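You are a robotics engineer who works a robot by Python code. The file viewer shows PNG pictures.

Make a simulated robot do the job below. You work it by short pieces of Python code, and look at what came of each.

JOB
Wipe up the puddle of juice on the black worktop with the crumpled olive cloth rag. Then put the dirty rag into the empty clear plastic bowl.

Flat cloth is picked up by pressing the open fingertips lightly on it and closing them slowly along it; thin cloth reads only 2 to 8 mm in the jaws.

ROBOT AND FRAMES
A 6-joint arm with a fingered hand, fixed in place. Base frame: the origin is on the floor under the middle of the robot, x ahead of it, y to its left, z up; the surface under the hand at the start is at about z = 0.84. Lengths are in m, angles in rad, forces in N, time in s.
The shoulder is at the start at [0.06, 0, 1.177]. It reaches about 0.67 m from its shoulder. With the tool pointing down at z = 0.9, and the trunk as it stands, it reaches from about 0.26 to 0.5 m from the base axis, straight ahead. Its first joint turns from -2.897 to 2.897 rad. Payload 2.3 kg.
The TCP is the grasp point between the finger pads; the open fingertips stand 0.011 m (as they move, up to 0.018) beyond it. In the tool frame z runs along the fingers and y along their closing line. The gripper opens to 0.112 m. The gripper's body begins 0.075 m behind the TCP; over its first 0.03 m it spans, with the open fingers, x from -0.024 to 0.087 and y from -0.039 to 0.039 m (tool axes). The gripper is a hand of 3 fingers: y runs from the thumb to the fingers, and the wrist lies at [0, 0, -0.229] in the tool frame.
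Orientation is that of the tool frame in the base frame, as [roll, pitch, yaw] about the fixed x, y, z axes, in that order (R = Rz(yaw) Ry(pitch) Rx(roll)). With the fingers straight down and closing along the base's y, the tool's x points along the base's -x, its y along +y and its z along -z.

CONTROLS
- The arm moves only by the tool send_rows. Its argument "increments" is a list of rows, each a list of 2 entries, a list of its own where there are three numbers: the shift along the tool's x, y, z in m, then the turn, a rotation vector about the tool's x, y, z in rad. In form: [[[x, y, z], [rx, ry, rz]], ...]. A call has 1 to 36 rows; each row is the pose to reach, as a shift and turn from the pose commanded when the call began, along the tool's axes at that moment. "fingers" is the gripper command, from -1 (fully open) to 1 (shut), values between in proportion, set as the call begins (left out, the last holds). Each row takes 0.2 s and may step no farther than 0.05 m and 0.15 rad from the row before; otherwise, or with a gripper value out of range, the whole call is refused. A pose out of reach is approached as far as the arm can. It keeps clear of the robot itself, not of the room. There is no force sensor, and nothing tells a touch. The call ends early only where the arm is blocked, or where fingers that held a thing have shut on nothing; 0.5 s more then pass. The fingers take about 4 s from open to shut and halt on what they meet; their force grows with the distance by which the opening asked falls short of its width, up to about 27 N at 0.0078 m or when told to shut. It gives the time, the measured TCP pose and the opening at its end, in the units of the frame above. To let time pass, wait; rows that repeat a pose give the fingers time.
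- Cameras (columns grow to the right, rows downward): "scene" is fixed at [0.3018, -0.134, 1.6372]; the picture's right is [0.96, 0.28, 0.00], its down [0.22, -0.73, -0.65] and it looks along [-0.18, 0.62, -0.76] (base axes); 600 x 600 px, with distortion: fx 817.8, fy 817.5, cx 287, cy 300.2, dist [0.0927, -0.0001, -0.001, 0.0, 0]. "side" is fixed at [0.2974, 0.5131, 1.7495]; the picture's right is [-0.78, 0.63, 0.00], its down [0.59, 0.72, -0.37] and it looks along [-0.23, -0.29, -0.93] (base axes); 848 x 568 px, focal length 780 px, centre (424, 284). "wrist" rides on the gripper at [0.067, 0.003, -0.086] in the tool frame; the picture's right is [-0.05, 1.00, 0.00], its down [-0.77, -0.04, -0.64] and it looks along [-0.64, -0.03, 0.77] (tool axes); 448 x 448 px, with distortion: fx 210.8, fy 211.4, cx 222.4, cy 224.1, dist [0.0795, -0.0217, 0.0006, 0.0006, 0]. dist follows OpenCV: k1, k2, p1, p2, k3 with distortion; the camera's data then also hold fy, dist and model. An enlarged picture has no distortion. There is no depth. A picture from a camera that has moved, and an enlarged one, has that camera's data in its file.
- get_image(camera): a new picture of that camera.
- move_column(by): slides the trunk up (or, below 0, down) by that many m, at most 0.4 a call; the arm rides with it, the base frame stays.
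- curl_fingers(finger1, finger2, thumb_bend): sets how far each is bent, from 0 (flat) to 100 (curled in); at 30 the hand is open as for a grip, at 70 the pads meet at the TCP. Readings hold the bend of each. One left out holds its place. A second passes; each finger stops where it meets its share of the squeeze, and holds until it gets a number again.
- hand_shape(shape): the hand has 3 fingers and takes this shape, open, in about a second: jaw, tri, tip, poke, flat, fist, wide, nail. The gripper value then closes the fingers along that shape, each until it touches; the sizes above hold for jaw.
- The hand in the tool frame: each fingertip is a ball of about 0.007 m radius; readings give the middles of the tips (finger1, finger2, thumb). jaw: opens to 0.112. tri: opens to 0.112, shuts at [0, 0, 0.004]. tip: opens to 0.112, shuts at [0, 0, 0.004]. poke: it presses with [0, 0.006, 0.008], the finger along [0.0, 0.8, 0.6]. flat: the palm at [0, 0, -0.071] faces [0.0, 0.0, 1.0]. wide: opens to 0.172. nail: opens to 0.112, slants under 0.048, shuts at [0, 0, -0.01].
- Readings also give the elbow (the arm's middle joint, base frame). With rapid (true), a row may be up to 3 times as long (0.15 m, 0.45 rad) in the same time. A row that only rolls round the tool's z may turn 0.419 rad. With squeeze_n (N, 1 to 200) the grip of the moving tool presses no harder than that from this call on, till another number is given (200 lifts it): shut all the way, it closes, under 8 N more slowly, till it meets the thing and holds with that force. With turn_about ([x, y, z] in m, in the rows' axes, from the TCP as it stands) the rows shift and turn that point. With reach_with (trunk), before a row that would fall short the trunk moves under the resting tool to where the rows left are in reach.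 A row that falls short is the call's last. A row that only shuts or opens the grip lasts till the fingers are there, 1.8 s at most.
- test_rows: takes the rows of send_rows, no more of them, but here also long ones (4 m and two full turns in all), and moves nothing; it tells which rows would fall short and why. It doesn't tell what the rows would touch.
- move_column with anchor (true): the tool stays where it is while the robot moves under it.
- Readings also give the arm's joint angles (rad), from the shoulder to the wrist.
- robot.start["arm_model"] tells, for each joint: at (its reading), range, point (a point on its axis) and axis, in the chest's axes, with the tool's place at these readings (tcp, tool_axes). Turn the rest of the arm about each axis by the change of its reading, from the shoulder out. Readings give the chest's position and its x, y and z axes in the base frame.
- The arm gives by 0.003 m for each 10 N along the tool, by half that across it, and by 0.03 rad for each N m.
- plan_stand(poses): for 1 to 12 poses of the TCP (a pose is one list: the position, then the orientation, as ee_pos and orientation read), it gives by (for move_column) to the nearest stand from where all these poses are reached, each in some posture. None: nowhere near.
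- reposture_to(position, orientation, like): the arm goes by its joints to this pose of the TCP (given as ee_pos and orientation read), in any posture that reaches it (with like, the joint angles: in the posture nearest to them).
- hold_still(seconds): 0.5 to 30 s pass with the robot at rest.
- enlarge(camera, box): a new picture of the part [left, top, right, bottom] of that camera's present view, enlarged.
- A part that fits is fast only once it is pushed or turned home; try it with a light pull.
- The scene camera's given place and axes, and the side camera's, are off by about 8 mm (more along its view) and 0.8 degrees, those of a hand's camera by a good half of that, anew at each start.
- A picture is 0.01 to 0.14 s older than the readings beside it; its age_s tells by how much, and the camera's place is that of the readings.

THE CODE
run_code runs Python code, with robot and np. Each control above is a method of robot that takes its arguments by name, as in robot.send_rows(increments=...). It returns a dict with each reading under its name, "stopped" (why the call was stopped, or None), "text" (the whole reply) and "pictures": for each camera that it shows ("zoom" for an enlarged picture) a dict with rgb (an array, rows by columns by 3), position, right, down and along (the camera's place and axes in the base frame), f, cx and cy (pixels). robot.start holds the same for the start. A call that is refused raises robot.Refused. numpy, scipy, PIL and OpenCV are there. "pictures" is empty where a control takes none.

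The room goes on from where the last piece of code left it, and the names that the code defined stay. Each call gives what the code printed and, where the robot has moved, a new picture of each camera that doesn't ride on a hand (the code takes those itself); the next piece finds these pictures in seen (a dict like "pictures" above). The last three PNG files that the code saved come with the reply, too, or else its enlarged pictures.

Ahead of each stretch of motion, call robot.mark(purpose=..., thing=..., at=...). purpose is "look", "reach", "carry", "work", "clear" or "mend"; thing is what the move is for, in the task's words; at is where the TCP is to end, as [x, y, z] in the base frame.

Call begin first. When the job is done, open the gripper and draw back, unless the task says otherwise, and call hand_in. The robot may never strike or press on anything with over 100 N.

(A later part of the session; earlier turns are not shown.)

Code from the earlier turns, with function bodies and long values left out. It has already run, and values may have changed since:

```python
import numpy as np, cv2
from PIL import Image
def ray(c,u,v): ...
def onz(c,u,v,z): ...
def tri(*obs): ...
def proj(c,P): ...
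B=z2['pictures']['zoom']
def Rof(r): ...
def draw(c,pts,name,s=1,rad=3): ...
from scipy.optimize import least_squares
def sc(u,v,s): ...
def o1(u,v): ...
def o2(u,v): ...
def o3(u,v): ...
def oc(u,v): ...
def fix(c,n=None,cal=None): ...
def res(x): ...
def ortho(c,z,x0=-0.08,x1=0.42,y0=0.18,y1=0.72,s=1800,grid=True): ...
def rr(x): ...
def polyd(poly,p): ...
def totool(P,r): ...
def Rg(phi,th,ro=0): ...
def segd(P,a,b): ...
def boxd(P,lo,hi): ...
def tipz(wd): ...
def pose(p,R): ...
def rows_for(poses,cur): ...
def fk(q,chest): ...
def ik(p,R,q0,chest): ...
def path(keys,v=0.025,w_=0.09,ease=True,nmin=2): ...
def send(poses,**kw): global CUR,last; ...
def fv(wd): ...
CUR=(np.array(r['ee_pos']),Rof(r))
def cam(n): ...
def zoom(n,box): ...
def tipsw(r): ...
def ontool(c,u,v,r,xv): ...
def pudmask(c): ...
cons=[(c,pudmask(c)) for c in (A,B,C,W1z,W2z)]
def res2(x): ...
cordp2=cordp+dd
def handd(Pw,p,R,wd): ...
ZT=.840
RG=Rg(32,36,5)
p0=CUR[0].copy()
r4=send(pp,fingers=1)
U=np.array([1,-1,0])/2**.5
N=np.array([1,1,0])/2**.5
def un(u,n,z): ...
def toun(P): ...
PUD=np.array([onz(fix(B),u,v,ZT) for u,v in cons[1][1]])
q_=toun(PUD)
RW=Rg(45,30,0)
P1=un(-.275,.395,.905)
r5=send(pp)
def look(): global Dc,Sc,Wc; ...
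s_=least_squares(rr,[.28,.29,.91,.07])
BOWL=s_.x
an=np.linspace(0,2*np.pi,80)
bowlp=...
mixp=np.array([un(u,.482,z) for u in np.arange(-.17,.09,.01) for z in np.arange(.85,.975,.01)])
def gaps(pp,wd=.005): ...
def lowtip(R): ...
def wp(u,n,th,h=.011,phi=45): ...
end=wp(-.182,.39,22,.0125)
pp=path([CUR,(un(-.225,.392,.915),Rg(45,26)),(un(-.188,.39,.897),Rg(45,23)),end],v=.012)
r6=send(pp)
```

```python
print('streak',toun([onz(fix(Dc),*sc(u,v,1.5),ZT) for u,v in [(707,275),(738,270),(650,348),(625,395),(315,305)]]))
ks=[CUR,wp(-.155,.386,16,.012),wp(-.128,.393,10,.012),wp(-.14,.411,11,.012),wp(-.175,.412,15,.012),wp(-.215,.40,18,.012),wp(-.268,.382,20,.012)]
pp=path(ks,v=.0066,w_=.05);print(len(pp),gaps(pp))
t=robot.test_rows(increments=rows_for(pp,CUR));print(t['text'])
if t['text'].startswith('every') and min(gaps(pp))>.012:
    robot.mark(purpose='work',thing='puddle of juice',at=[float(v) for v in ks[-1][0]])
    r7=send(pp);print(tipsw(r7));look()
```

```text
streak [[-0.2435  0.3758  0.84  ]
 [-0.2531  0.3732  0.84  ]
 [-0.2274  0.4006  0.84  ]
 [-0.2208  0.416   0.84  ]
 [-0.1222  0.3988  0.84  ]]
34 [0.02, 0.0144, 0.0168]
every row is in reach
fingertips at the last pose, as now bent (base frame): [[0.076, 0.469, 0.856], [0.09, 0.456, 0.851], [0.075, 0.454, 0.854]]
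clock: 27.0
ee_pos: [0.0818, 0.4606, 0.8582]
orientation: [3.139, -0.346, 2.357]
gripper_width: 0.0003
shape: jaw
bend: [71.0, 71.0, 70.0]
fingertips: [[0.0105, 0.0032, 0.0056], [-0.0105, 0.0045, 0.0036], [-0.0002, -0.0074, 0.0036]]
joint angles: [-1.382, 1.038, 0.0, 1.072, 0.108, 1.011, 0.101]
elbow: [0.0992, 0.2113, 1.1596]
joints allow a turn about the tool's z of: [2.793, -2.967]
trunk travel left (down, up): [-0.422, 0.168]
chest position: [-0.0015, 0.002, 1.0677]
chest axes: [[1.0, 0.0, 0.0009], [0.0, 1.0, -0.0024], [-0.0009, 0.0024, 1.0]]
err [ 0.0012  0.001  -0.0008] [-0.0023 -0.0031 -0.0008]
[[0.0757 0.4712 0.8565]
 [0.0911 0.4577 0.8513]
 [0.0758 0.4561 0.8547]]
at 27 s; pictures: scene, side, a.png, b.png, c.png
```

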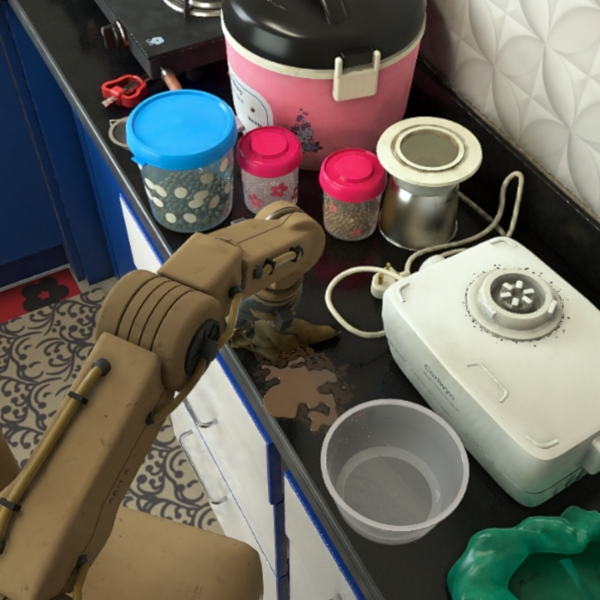

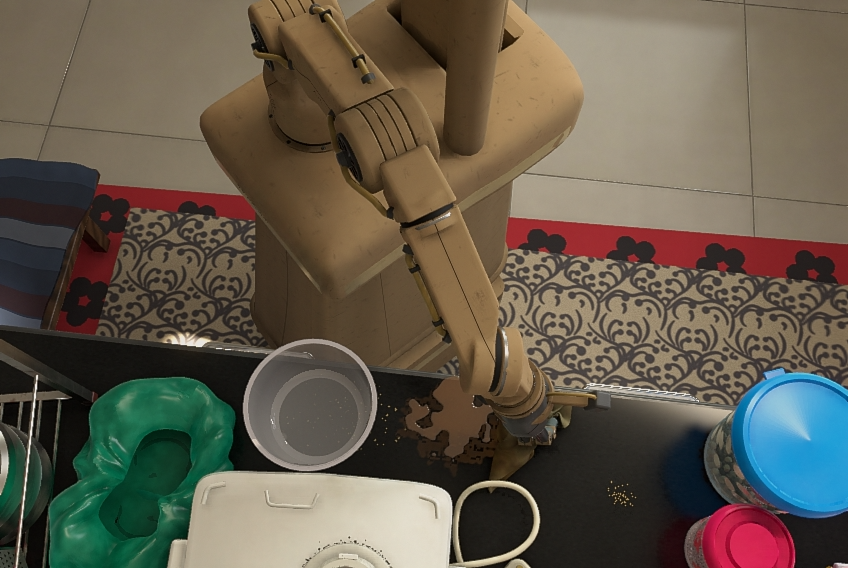

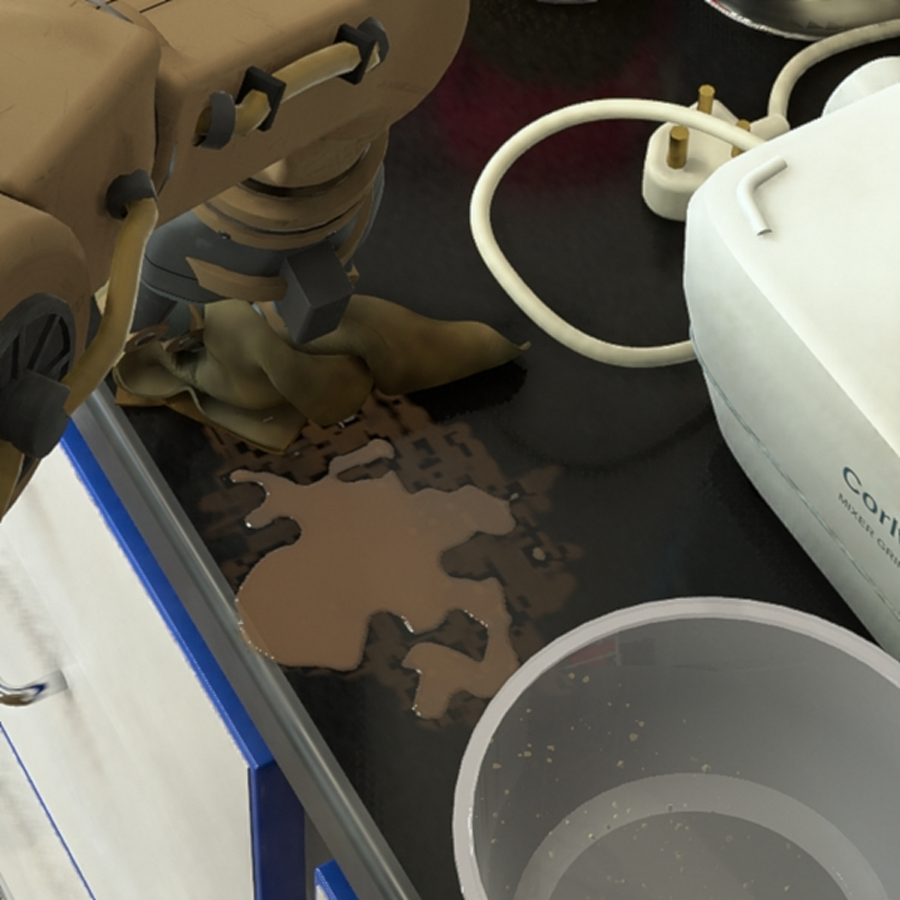

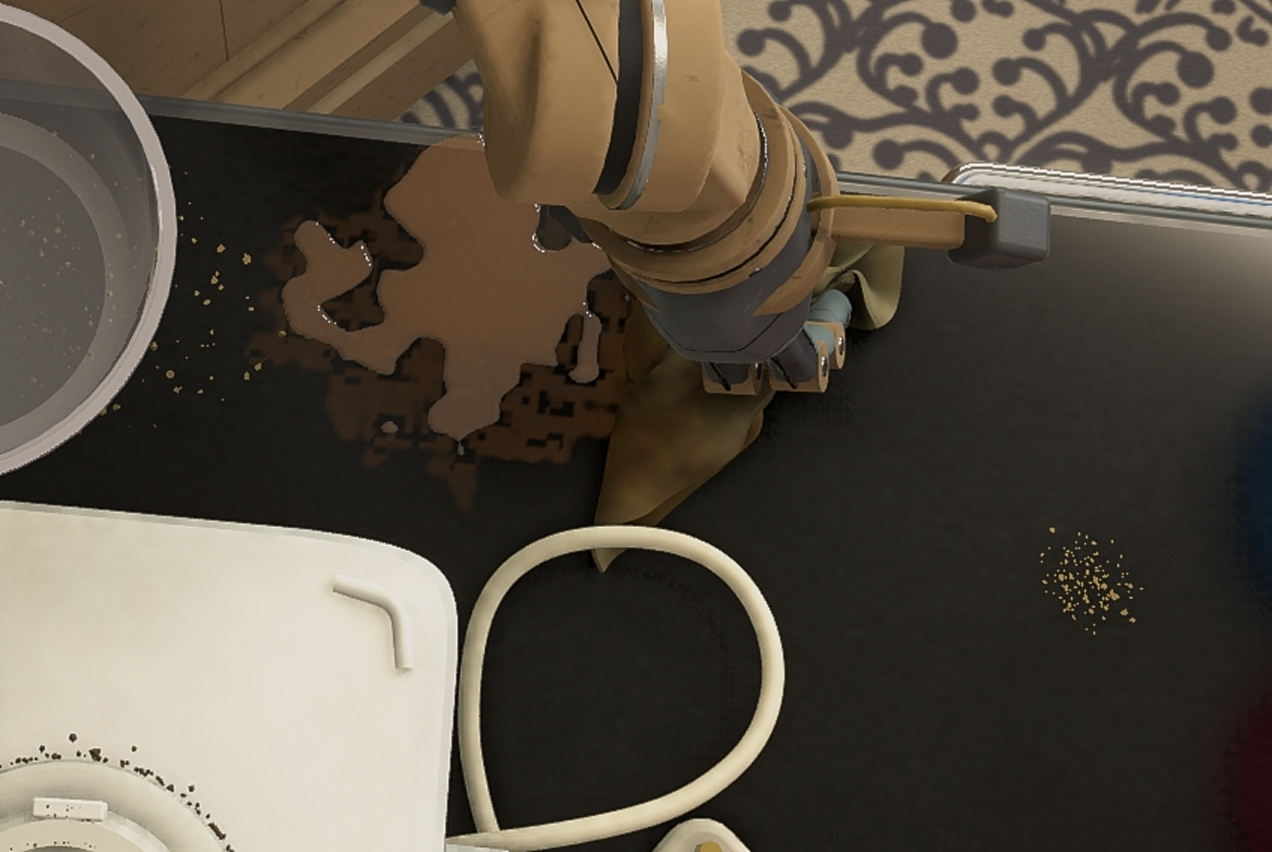

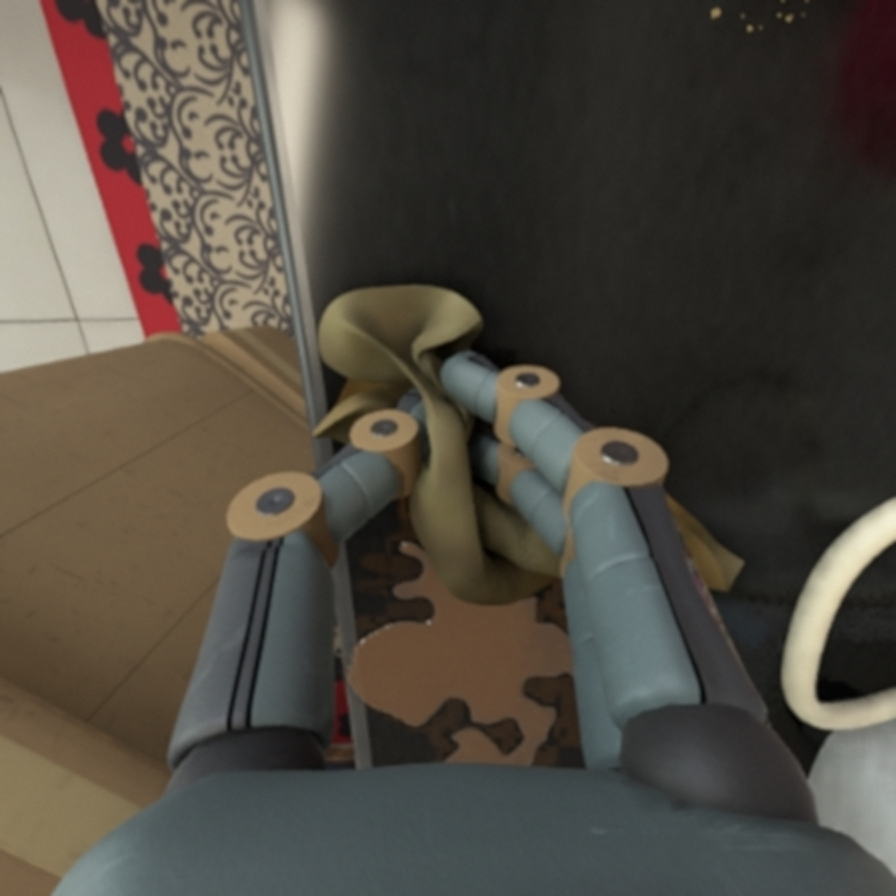

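```python
def umap(c,u0=-.33,u1=-.05,n0=.32,n1=.50,s=3200,gain=1.7):
    us=np.arange(u0,u1,1/s);ns=np.arange(n1,n0,-1/s);X,Y=np.meshgrid(us,ns)
    P=X.ravel()[:,None]*U+Y.ravel()[:,None]*N+[0,0,ZT];uv=proj(fix(c),P).astype(np.float32)
    im=cv2.remap(c['rgb'],uv[:,0].reshape(X.shape),uv[:,1].reshape(X.shape),cv2.INTER_CUBIC);im=np.clip(im*gain,0,255).astype(np.uint8)
    for g in np.arange(-.32,u1,.04): cv2.putText(im,'|%.2f'%g,(int((g-u0)*s),12),0,.4,(255,255,0))
    for g in np.arange(.34,n1,.02): cv2.putText(im,'_%.2f'%g,(0,int((n1-g)*s)),0,.4,(255,255,0))
    return im
def look():
    global Wc,Sc,Dc
    Wc=cam('wrist');Dc=zoom('side',[330,340,670,568]);Sc=zoom('scene',[200,240,440,480])
    Image.fromarray(np.vstack([umap(Sc),umap(Dc)])).save('a.png');draw(Wc,[],'c.png',2)
def wipe(ks,v=.0066,mg=.011,thing='puddle of juice'):
    pp=path([CUR]+ks,v=v,w_=.06);g=gaps(pp);print(len(pp),g)
    assert min(g)>mg
    sub=pp[::-1][::int(np.ceil(len(pp)/36))][::-1]
    t=robot.test_rows(increments=rows_for(sub,CUR));assert t['text'].startswith('every'),t['text']
    robot.mark(purpose='work',thing=thing,at=[float(a) for a in ks[-1][0]])
    n=int(np.ceil(len(pp)/36));m=int(np.ceil(len(pp)/n))
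    for i in range(0,len(pp),m):
        r=send(pp[i:i+m])
        if r['stopped']: break
    return r
r8=wipe([wp(-.225,.364,13,.0115),wp(-.185,.359,9,.0115),wp(-.15,.364,7,.0115),wp(-.122,.382,5,.0115),wp(-.125,.403,5,.0115),wp(-.165,.402,6,.0115),wp(-.21,.392,10,.0115),wp(-.262,.385,15,.0115)],v=.0055)
look()
```

```text
60 [0.0256, 0.0119, 0.0252]
clock: 33.4
ee_pos: [0.1862, 0.3559, 0.8566]
orientation: [-3.14, -0.093, 2.357]
gripper_width: 0.0003
shape: jaw
bend: [71.0, 71.0, 70.0]
fingertips: [[0.0105, 0.0032, 0.0056], [-0.0105, 0.0045, 0.0036], [-0.0002, -0.0074, 0.0036]]
joint angles: [-1.171, 0.822, 0.0, 1.468, -0.131, 0.958, 0.047]
elbow: [0.1328, 0.1735, 1.2022]
joints allow a turn about the tool's z of: [2.967, -2.967]
trunk travel left (down, up): [-0.422, 0.168]
chest position: [-0.0016, 0.0017, 1.0677]
chest axes: [[1.0, 0.0, 0.001], [0.0, 1.0, -0.0021], [-0.001, 0.0021, 1.0]]
err [ 0.0008 -0.0008  0.0004] [ 0.0017  0.0057 -0.0008]
clock: 39.6
ee_pos: [0.0876, 0.456, 0.8574]
orientation: [-3.141, -0.255, 2.36]
gripper_width: 0.0003
shape: jaw
bend: [71.0, 72.0, 70.0]
fingertips: [[0.0105, 0.0032, 0.0056], [-0.0105, 0.0028, 0.0048], [-0.0002, -0.0074, 0.0036]]
joint angles: [-1.403, 1.089, 0.0, 0.944, -0.054, 1.141, 0.175]
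elbow: [0.0991, 0.2139, 1.1462]
joints allow a turn about the tool's z of: [2.793, -3.142]
trunk travel left (down, up): [-0.422, 0.168]
chest position: [-0.0015, 0.0021, 1.0677]
chest axes: [[1.0, 0.0, 0.001], [0.0, 1.0, -0.0024], [-0.001, 0.0024, 1.0]]
err [ 0.0006 -0.0015 -0.0003] [ 0.0016 -0.0068 -0.0037]
at 40 s; pictures: scene, side, a.png, c.png
```

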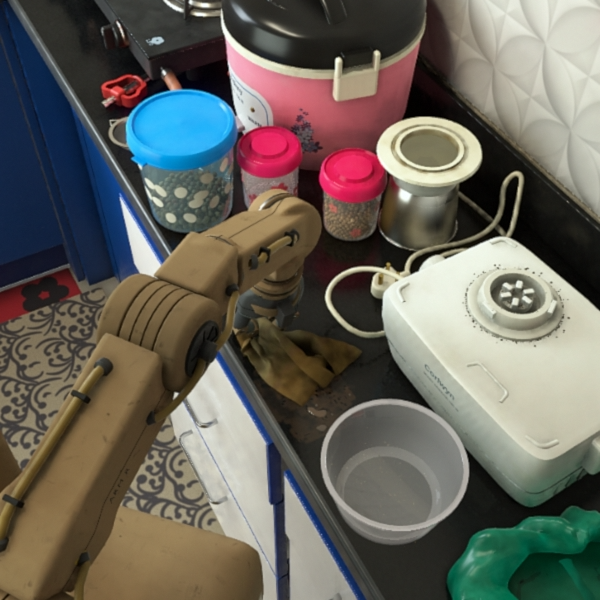

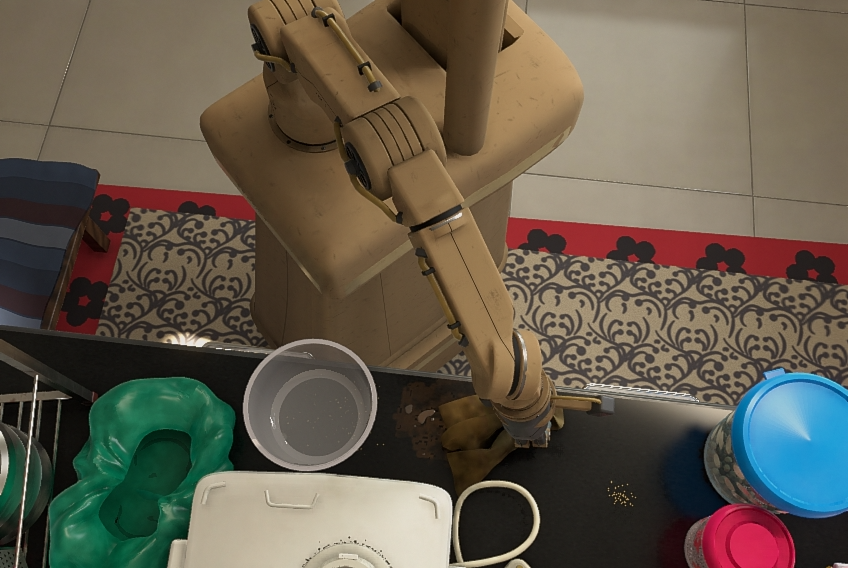

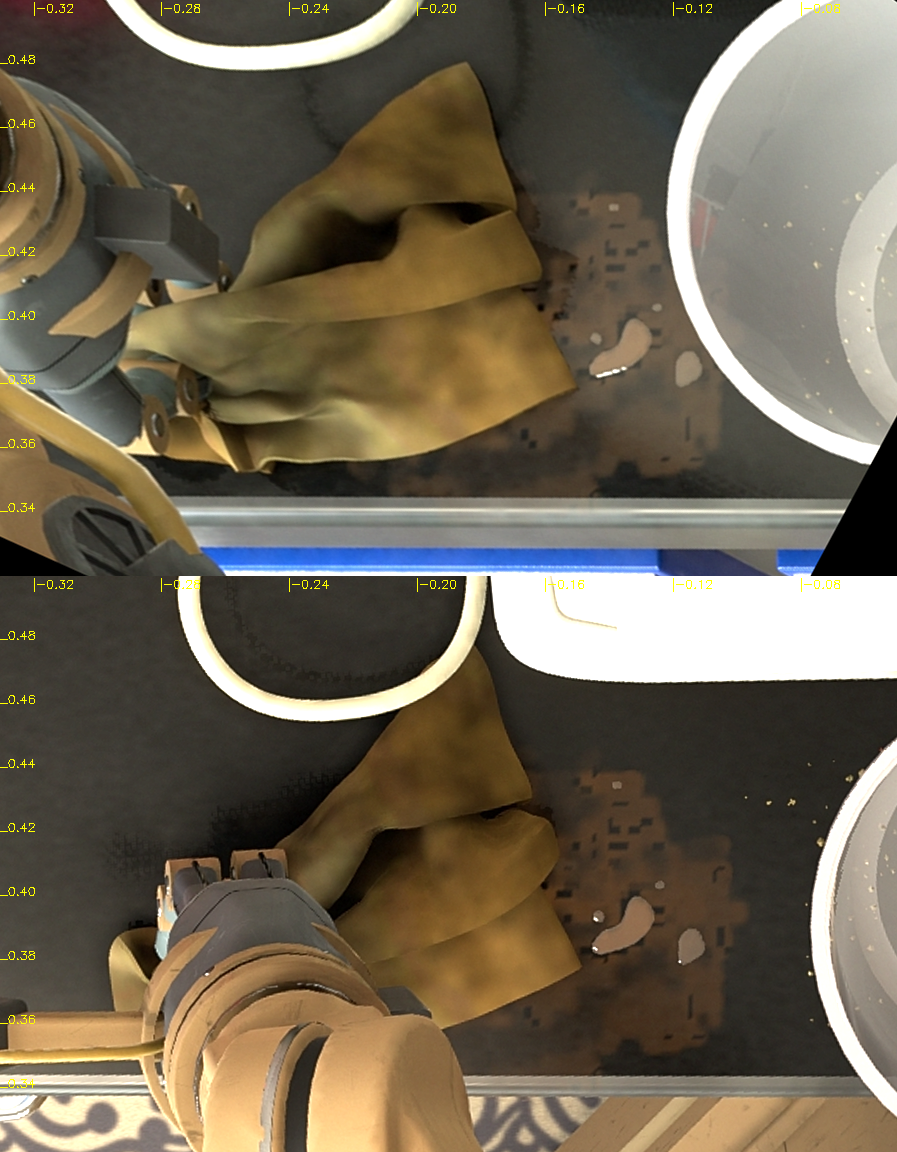

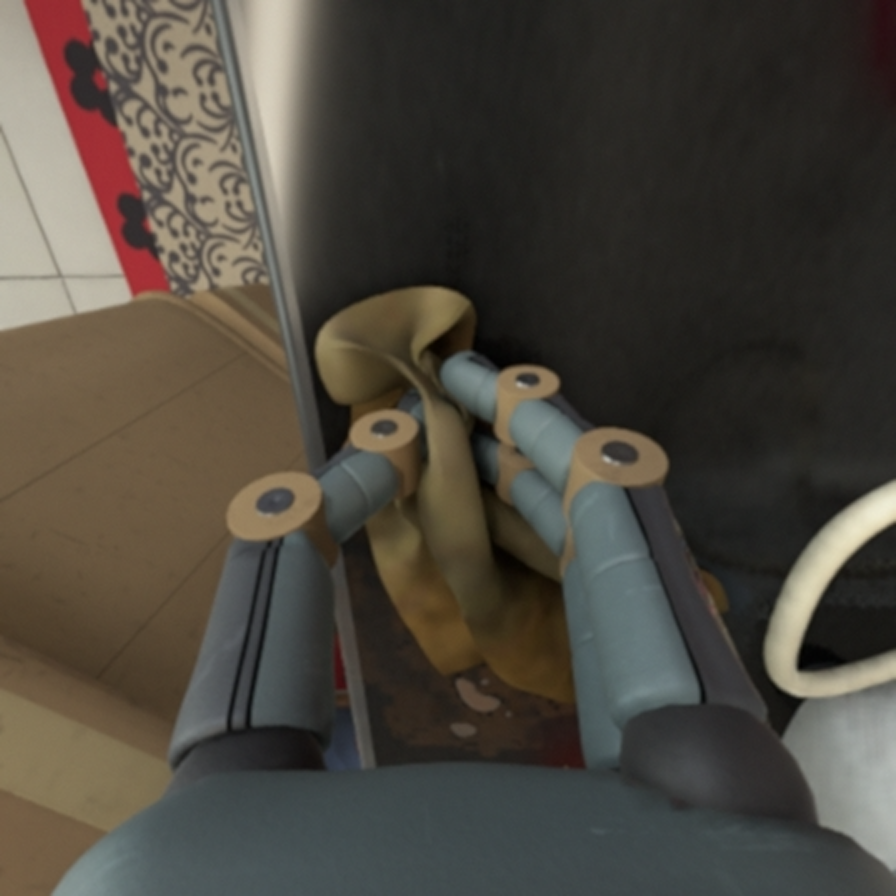

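```python
Z=zoom('side',[370,360,580,501]);Z2=zoom('scene',[220,300,380,460])
draw(Z,[],'b.png',1.5);draw(Z2,[],'a.png',1.5)
def film(c,u0=-.30,u1=-.08,n0=.345,n1=.475,st=.01):
    out=[]
    for n in np.arange(n1,n0-1e-6,-st):
        row=[]
        for u in np.arange(u0,u1+1e-6,st):
            P=np.array([un(u+a,n+b,ZT) for a in (-.003,0,.003) for b in (-.003,0,.003)]);uv=proj(fix(c),P).round().astype(int)
            uv=np.clip(uv,0,[c['rgb'].shape[1]-1,c['rgb'].shape[0]-1]);px=c['rgb'][uv[:,1],uv[:,0]].astype(float);row.append((px[:,0]-px[:,2]).mean())
        print('%.3f'%n,' '.join('%3d'%v for v in row))
    print('     ',' '.join('%3d'%round(u*100) for u in np.arange(u0,u1+1e-6,st)))
film(Z)
```

```text
0.475   7   7   7   9  30   7   7   6   6   5   8  36  23   7   7   7   9  12  14  17  18  20  21
0.465   7   6   6   7  21  30  16   8  15  25  44  42  33   6   7   8   9  11  11  12  11  11  10
0.455   6   6   6   6   7  11  20  25  20  23  49  43  35  11   6   6   6   6   6   6   5   6   6
0.445   6   6   6   6   6   6   5   5   9  41  44  40  40  29   6   7   6   5   5   5   5   5   5
0.435   7   6   6   6   6   4   4   6  35  38  39  39  36  44  13  16  28  18   5   5   5   5   4
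0.425   7   6   7   6   4   4   3  25  36  38  37  42  29  34  23  15  22  21   8   5   5   5   5
0.415   6   6   7  11  11  14  28  35  33  15  29  46  47  49  41  21  22  22  15  11   8   5   5
0.405   7   6  27  10  16  11  17  36  21  30  43  48  53  55  37  22  28  23  25  22  11   5   6
0.395   7   7  29  12  11   9   7  12  24  42  52  58  62  55  46  30  28  40  25  26  19   5   6
0.385   9  40  15  52  13  26  30  27  35  43  53  55  65  69  57  31  32  25  24  23  10   5   5
0.375   8  60  54  28  58  59  46  41  43  39  51  63  61  68  58  30  21  17  18  23   6   5   6
0.365  28  60  42  64  64  57  58  60  55  41  34  62  57  31  22  17  18  24  23  23   5   5   6
0.355  77  77  68  70  63  66  44  38  67  64  49  32  12  12  13  14  19  19  23  12   5   5   5
0.345  18  18  55  69  70  66  34  53  72  64  48  46  17  19  21  22  13   9   9   8   8   9   8
      -30 -29 -28 -27 -26 -25 -24 -23 -22 -21 -20 -19 -18 -17 -16 -15 -14 -13 -12 -11 -10  -9  -8
at 40 s; pictures: b.png, a.png
```

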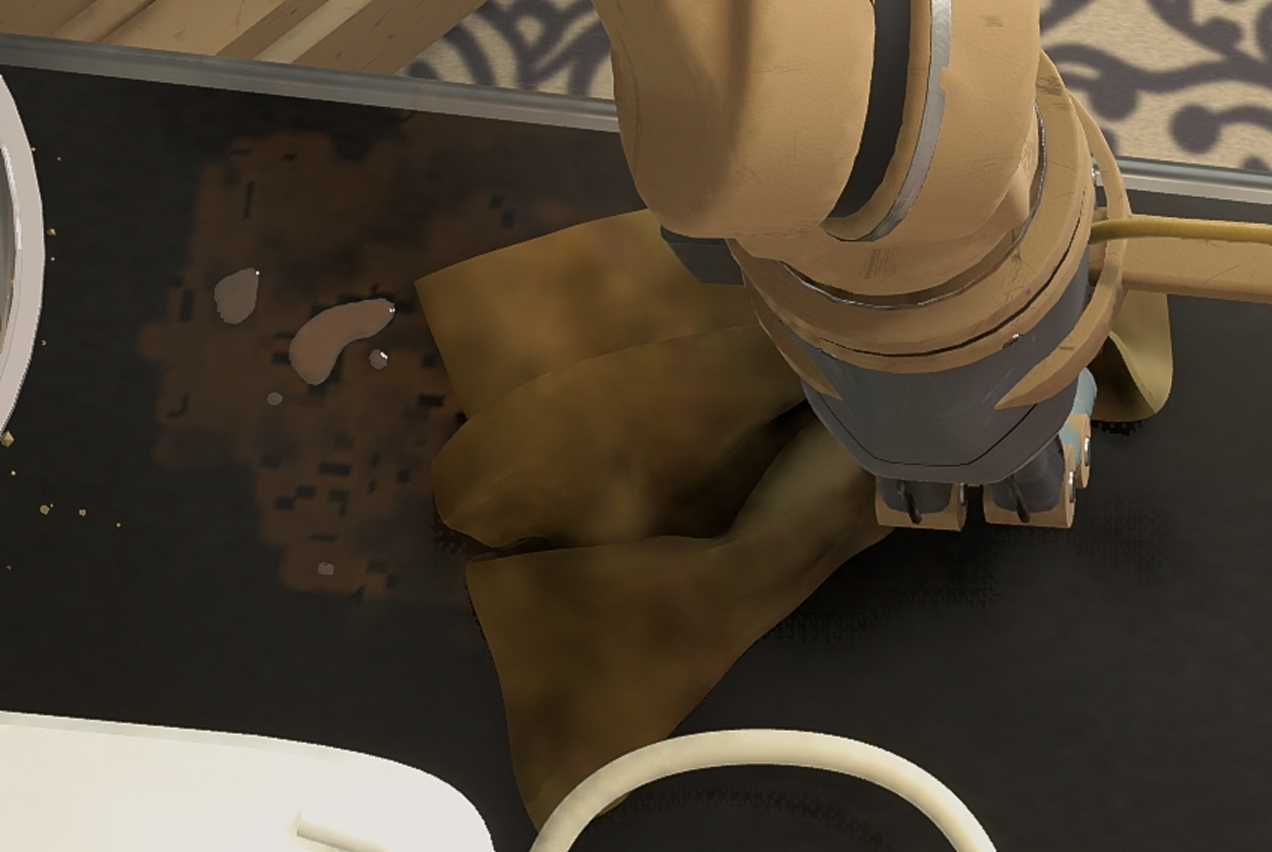

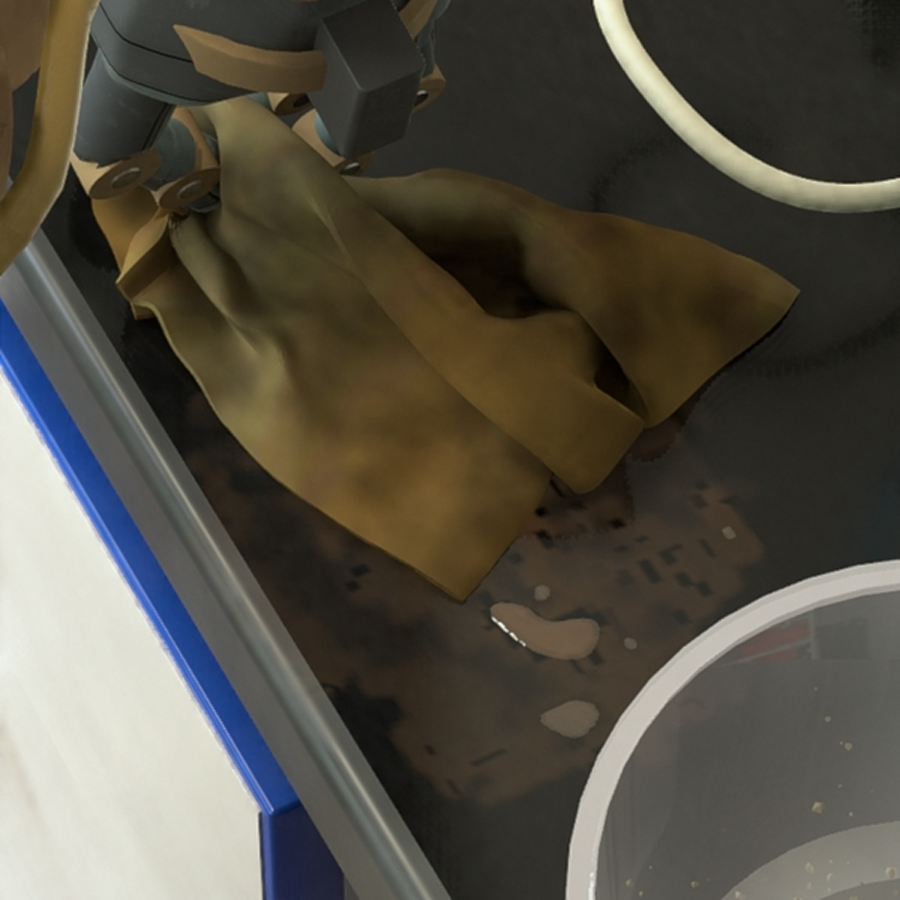

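```python
ks=[wp(-.225,.388,12,.045),wp(-.175,.395,8,.052),wp(-.135,.41,4,.028),wp(-.124,.418,3,.011)]
pp=path([CUR]+ks,v=.012,w_=.06)
pp2=path([ks[-1],wp(-.119,.395,2,.011),wp(-.117,.368,2,.011),wp(-.14,.36,3,.011),wp(-.19,.36,6,.011),wp(-.235,.368,10,.011)],v=.008)
print(len(pp+pp2),gaps(pp+pp2))
t=robot.test_rows(increments=rows_for((pp+pp2)[::2],CUR));print(t['text'])
if t['text'].startswith('every') and min(gaps(pp+pp2))>.0105:
    robot.mark(purpose='work',thing='puddle of juice',at=[float(a) for a in ks[-1][0]])
    r9=send(pp);look()
```

```text
41 [0.032, 0.0093, 0.0136]
every row is in reach
fingertips at the last pose, as now bent (base frame): [[0.089, 0.435, 0.852], [0.103, 0.421, 0.851], [0.089, 0.421, 0.853]]
at 40 s; pictures: scene, side
```

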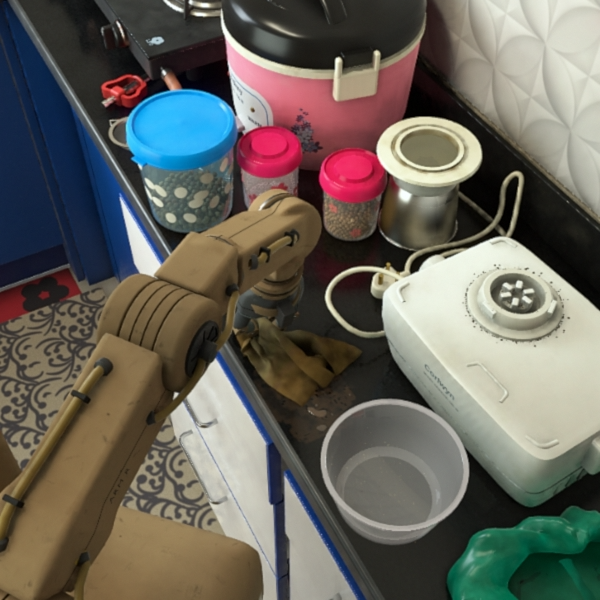

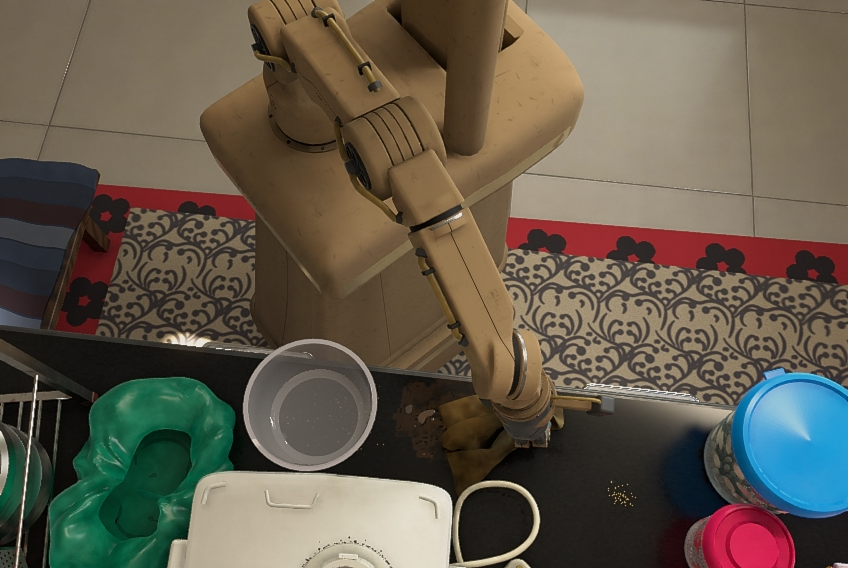

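```python
pp2=path([ks[-1],wp(-.121,.395,2,.011),wp(-.119,.368,2,.011),wp(-.14,.36,3,.011),wp(-.19,.36,6,.011),wp(-.25,.372,10,.011)],v=.008)
print(gaps(pp+pp2))
robot.mark(purpose='work',thing='puddle of juice',at=[float(a) for a in pp2[-1][0]])
r9=send(pp);Wm=cam('wrist');draw(Wm,[],'b.png',2)
if not r9['stopped']:
    r9=send(pp2)
look()
```

```text
[0.032, 0.0113, 0.0136]
clock: 43.4
ee_pos: [0.2076, 0.3823, 0.8577]
orientation: [-3.14, -0.055, 2.357]
gripper_width: 0.0003
shape: jaw
bend: [71.0, 71.0, 70.0]
fingertips: [[0.0105, 0.0032, 0.0056], [-0.0094, 0.0038, 0.0039], [-0.0002, -0.0074, 0.0036]]
joint angles: [-1.169, 0.986, 0.0, 1.121, -0.265, 1.194, 0.021]
elbow: [0.1416, 0.19, 1.1691]
joints allow a turn about the tool's z of: [2.967, -2.967]
trunk travel left (down, up): [-0.422, 0.168]
chest position: [-0.0003, 0.0025, 1.0671]
chest axes: [[1.0, 0.0, 0.0012], [0.0, 1.0, -0.0018], [-0.0012, 0.0018, 1.0]]
err [-0.0003 -0.001   0.0014] [ 0.0016  0.0026 -0.0008]
clock: 48.7
ee_pos: [0.0866, 0.4377, 0.8576]
orientation: [-3.141, -0.176, 2.357]
gripper_width: 0.0003
shape: jaw
bend: [71.0, 72.0, 70.0]
fingertips: [[0.0105, 0.0032, 0.0056], [-0.0096, 0.0029, 0.004], [-0.0002, -0.0074, 0.0036]]
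joint angles: [-1.433, 1.031, 0.0, 1.038, -0.138, 1.138, 0.248]
elbow: [0.0895, 0.2119, 1.158]
joints allow a turn about the tool's z of: [2.618, -3.142]
trunk travel left (down, up): [-0.422, 0.168]
chest position: [-0.0008, 0.0033, 1.0667]
chest axes: [[1.0, 0.0, 0.001], [0.0, 1.0, -0.0023], [-0.001, 0.0023, 1.0]]
err [ 0.0003 -0.0021  0.    ] [ 0.0007  0.0015 -0.0008]
at 49 s; pictures: scene, side, b.png, a.png, c.png
```

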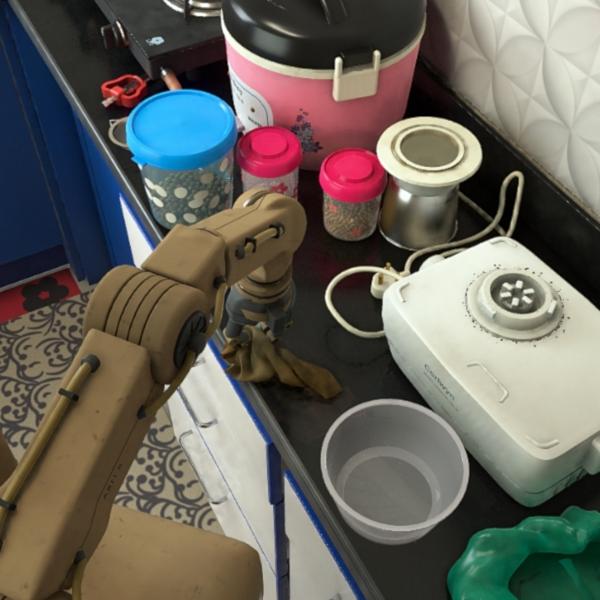

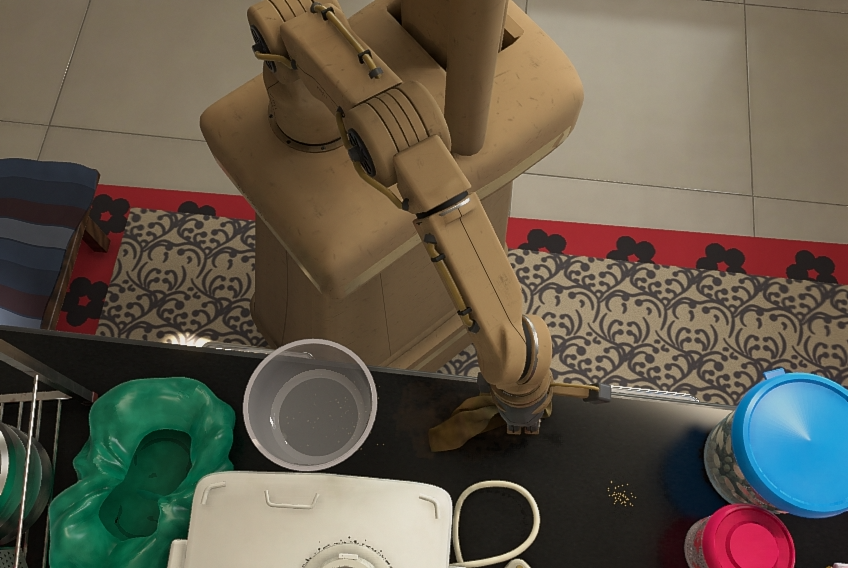

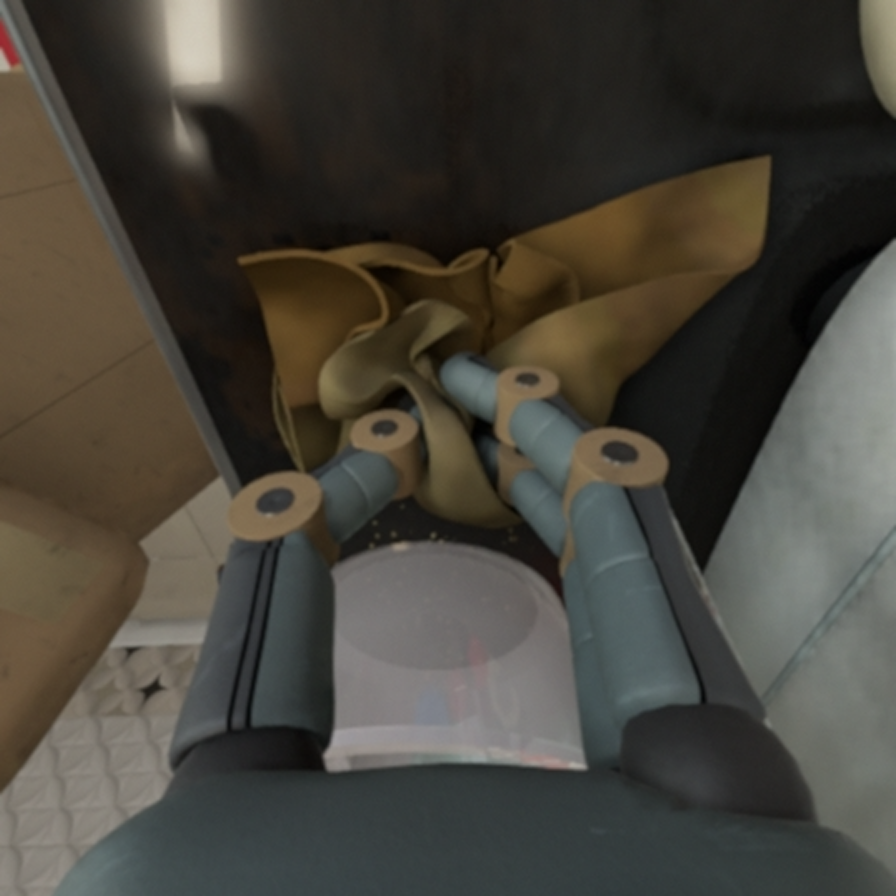

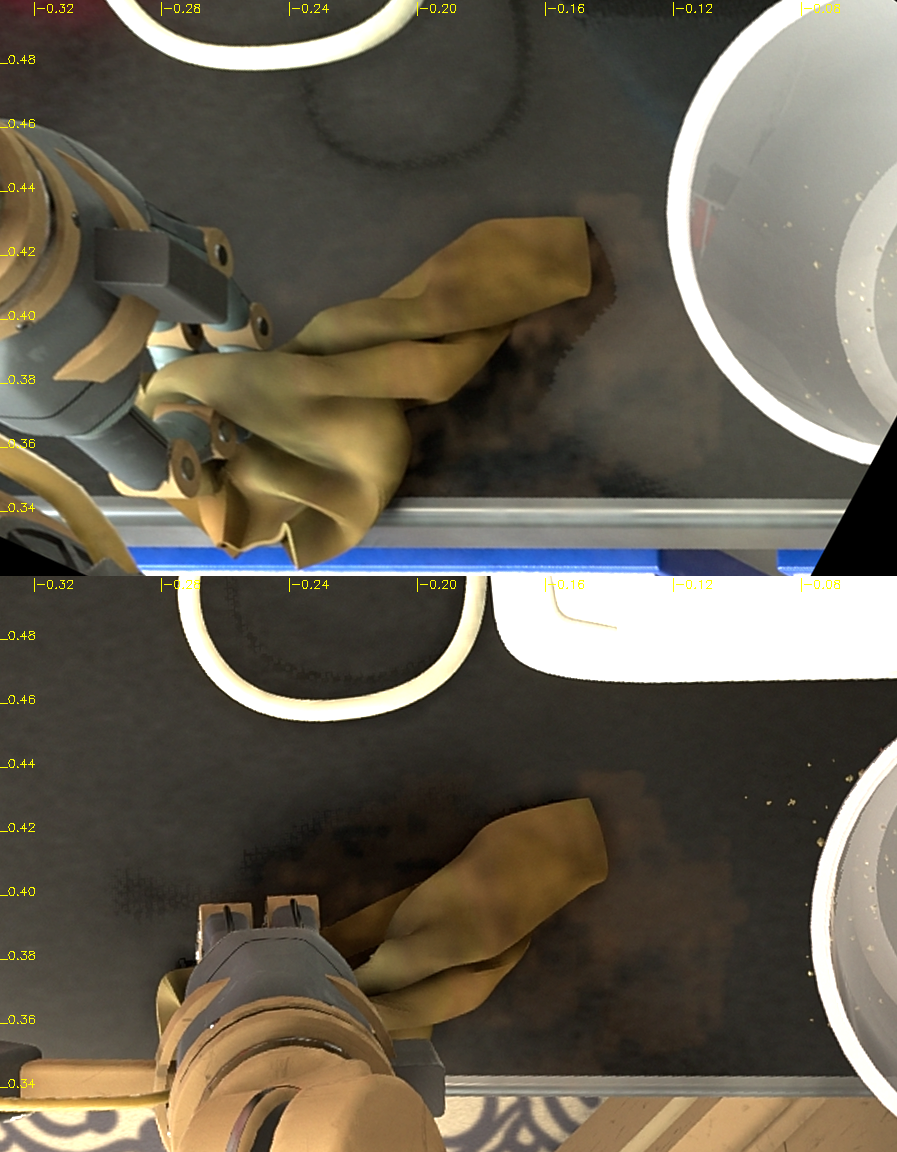

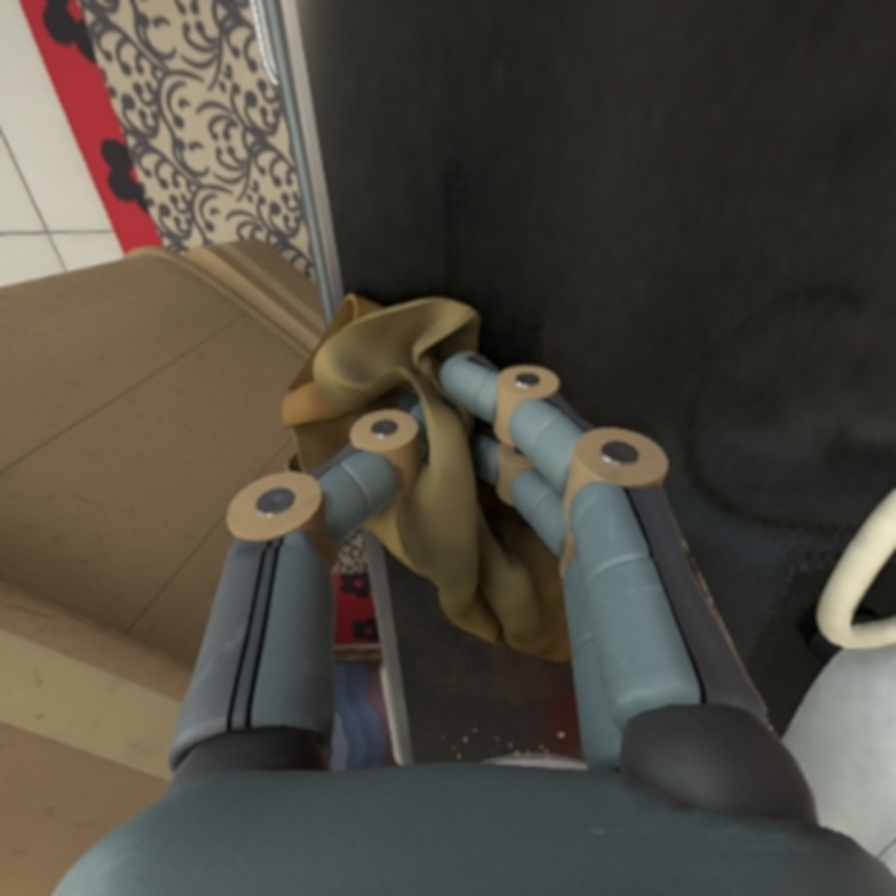

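```python
film(Dc)
r10=wipe([wp(-.252,.398,16,.011),wp(-.21,.411,12,.011),wp(-.165,.419,7,.011),wp(-.127,.418,3,.011),wp(-.121,.395,2,.011),wp(-.121,.372,2,.011),wp(-.15,.378,3,.011),wp(-.2,.388,8,.011),wp(-.27,.388,17,.011)],v=.008)
look();film(Dc)
```

```text
0.475   6   6   6  17  22   6   6   5   5   5   5  30   8   9  16  17  19  20  22  24  24  24  26
0.465   6   6   6   6  26  28  15   8  14  23  34  11   5   6   6   8  10  10   9  10  11  10   9
0.455   6   6   6   6   6  11  23  27  21  14   5   5   5   5   5   5   5   5   5   5   5   5   5
0.445   6   5   5   6   6   6   5   5   5   5   5   5   5   6   5   5   5   5   5   4   5   5   5
0.435   6   5   5   5   5   5   4   4   4   4   8   8   5   5   6   9  13   9   4   5   5   5   4
0.425   6   6   6   5   5   5   4   4   5   7   7   9  10  27  38  39  14  13   6   4   5   5   5
0.415   6   6   5   5   6   4   3   8   5   7   8  10  31  41  42  36  21  10   8   6   5   4   4
0.405   6   5   5   6   5   5   9  10  10   9  17  40  39  43  45  38  20  12  12  12   7   5   4
0.395   7   6   5  15  16  18  18  15  19  28  32  35  37  36  32  16  15  14  13  12   9   4   5
0.385   7   7   6  12  10   9   8   9  19  26  31  32  38  32  10  10  17  11  11  11   7   4   5
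0.375   8   8  18  13  16   8   7   7  19  28  30  34  39  18  11  10  10   7   8  10   5   5   6
0.365   9   8  34  41  18  32  39  30  22  30  36  44  23  10  11   7   8  10  10  10   4   4   5
0.355  10  10  38  29  51  40  34  31  34  29  20   7   7   6   6   7  10   9  10   7   4   4   5
0.345  58  57  48  59  47  52  47  51  51  35   9  12  12  12  13  13   9   7   7   7   7   6   7
      -30 -29 -28 -27 -26 -25 -24 -23 -22 -21 -20 -19 -18 -17 -16 -15 -14 -13 -12 -11 -10  -9  -8
46 [0.0108, 0.0132, 0.01]
Traceback (most recent call last):
  File "code24", line 3, in <module>
    r10=wipe([wp(-.252,.398,16,.011),wp(-.21,.411,12,.011),wp(-.165,.419,7,.011),wp(-.127,.418,3,.011),wp(-.121,.395,2,.011),wp(-.121,.372,2,.011),wp(-.15,.378,3,.011),wp(-.2,.388,8,.011),wp(-.27,.388,17,.011)],v=.008)
  File "code20", line 15, in wipe
    assert min(g)>mg
           ^^^^^^^^^
AssertionError
at 49 s; pictures: none, as the robot has not moved
```

```python
r10=wipe([wp(-.252,.398,16,.011),wp(-.21,.409,12,.011),wp(-.165,.416,7,.011),wp(-.127,.417,3,.011),wp(-.121,.395,2,.011),wp(-.121,.372,2,.011),wp(-.15,.378,3,.011),wp(-.2,.388,8,.011),wp(-.27,.388,17,.011)],v=.008)
look();film(Dc)
```

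```text
46 [0.012, 0.0132, 0.0117]
clock: 53.8
ee_pos: [0.1961, 0.3633, 0.8558]
orientation: [-3.139, -0.041, 2.36]
gripper_width: 0.0003
shape: jaw
bend: [71.0, 71.0, 70.0]
fingertips: [[0.0105, 0.0032, 0.0056], [-0.0101, 0.0041, 0.004], [-0.0002, -0.0074, 0.0036]]
joint angles: [-1.187, 0.89, 0.0, 1.325, -0.236, 1.066, 0.08]
elbow: [0.134, 0.1824, 1.1885]
joints allow a turn about the tool's z of: [2.793, -2.967]
trunk travel left (down, up): [-0.422, 0.168]
chest position: [-0.0005, 0.0031, 1.0667]
chest axes: [[1.0, -0.0001, 0.0008], [0.0001, 1.0, -0.0021], [-0.0008, 0.0021, 1.0]]
err [ 0.0017 -0.0025 -0.0004] [ 0.0027  0.006  -0.0038]
clock: 58.9
ee_pos: [0.0841, 0.4634, 0.8566]
orientation: [-3.141, -0.293, 2.356]
gripper_width: 0.0003
shape: jaw
bend: [71.0, 72.0, 70.0]
fingertips: [[0.0105, 0.0032, 0.0056], [-0.01, 0.0034, 0.004], [-0.0002, -0.0074, 0.0036]]
joint angles: [-1.398, 1.107, 0.0, 0.92, -0.009, 1.127, 0.152]
elbow: [0.0985, 0.2159, 1.1399]
joints allow a turn about the tool's z of: [2.793, -3.142]
trunk travel left (down, up): [-0.422, 0.168]
chest position: [-0.0007, 0.0032, 1.0667]
chest axes: [[1.0, 0.0, 0.001], [0.0, 1.0, -0.0022], [-0.001, 0.0022, 1.0]]
err [ 0.0007 -0.0019 -0.001 ] [ 0.0005 -0.0037  0.0002]
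0.475   6   5   6  18  21   6   6   5   5   5   5  30   8   9  16  19  22  23  25  26  27  27  29
0.465   5   5   5   6  28  28  14   7  13  22  34  11   5   6   6   8  11  11  10  12  12  10   9
0.455   6   5   6   5   5  12  23  26  20  14   5   5   5   5   5   5   5   5   6   5   5   5   4
0.445   6   5   5   5   5   4   4   4   4   5   5   4   5   5   5   5   5   5   5   5   5   4   4
0.435   6   5   6   5   4   4   3   2   2   4   4   4  19  30  28   6   7   6   5   5   5   4   5
0.425   6   5   5   3   3   2   3   1   1   2  10  30  42  38  34   5   7   7   5   5   4   4   5
0.415   6   5  18  12  19  18   1   1   4  24  32  36  45  44  38   7   7   6   5   5   4   4   4
0.405   6  14  16  12  10   8   5  26  34  32  35  36  40  39   8   7   7   7   7   6   4   4   4
0.395   8  21   9  19   9   7   6  25  16  16  27  30  30   7   9   8   8   8   7   7   5   4   6
0.385  39   6  40  18  28  41  40  31  29  40  37  40  14   6   6   5   8   6   6   6   5   5   6
0.375  34  39  28  45  52  39  37  34  34  28  35   9   6   6   5   5   5   5   4   5   5   4   5
0.365  50  51  32  58  46  53  45  41  52  46  37  15   6   6   6   6   5   5   4   5   4   4   5
0.355  58  61  53  55  58  60  38  21  60  60  43  36   6   6   6   6   6   4   4   4   4   4   4
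0.345  16  31  54  53  67  66  31  32  67  65  43  41  11   9   9   9   8   7   7   7   7   7   7
      -30 -29 -28 -27 -26 -25 -24 -23 -22 -21 -20 -19 -18 -17 -16 -15 -14 -13 -12 -11 -10  -9  -8
at 59 s; pictures: scene, side, a.png, c.png
```

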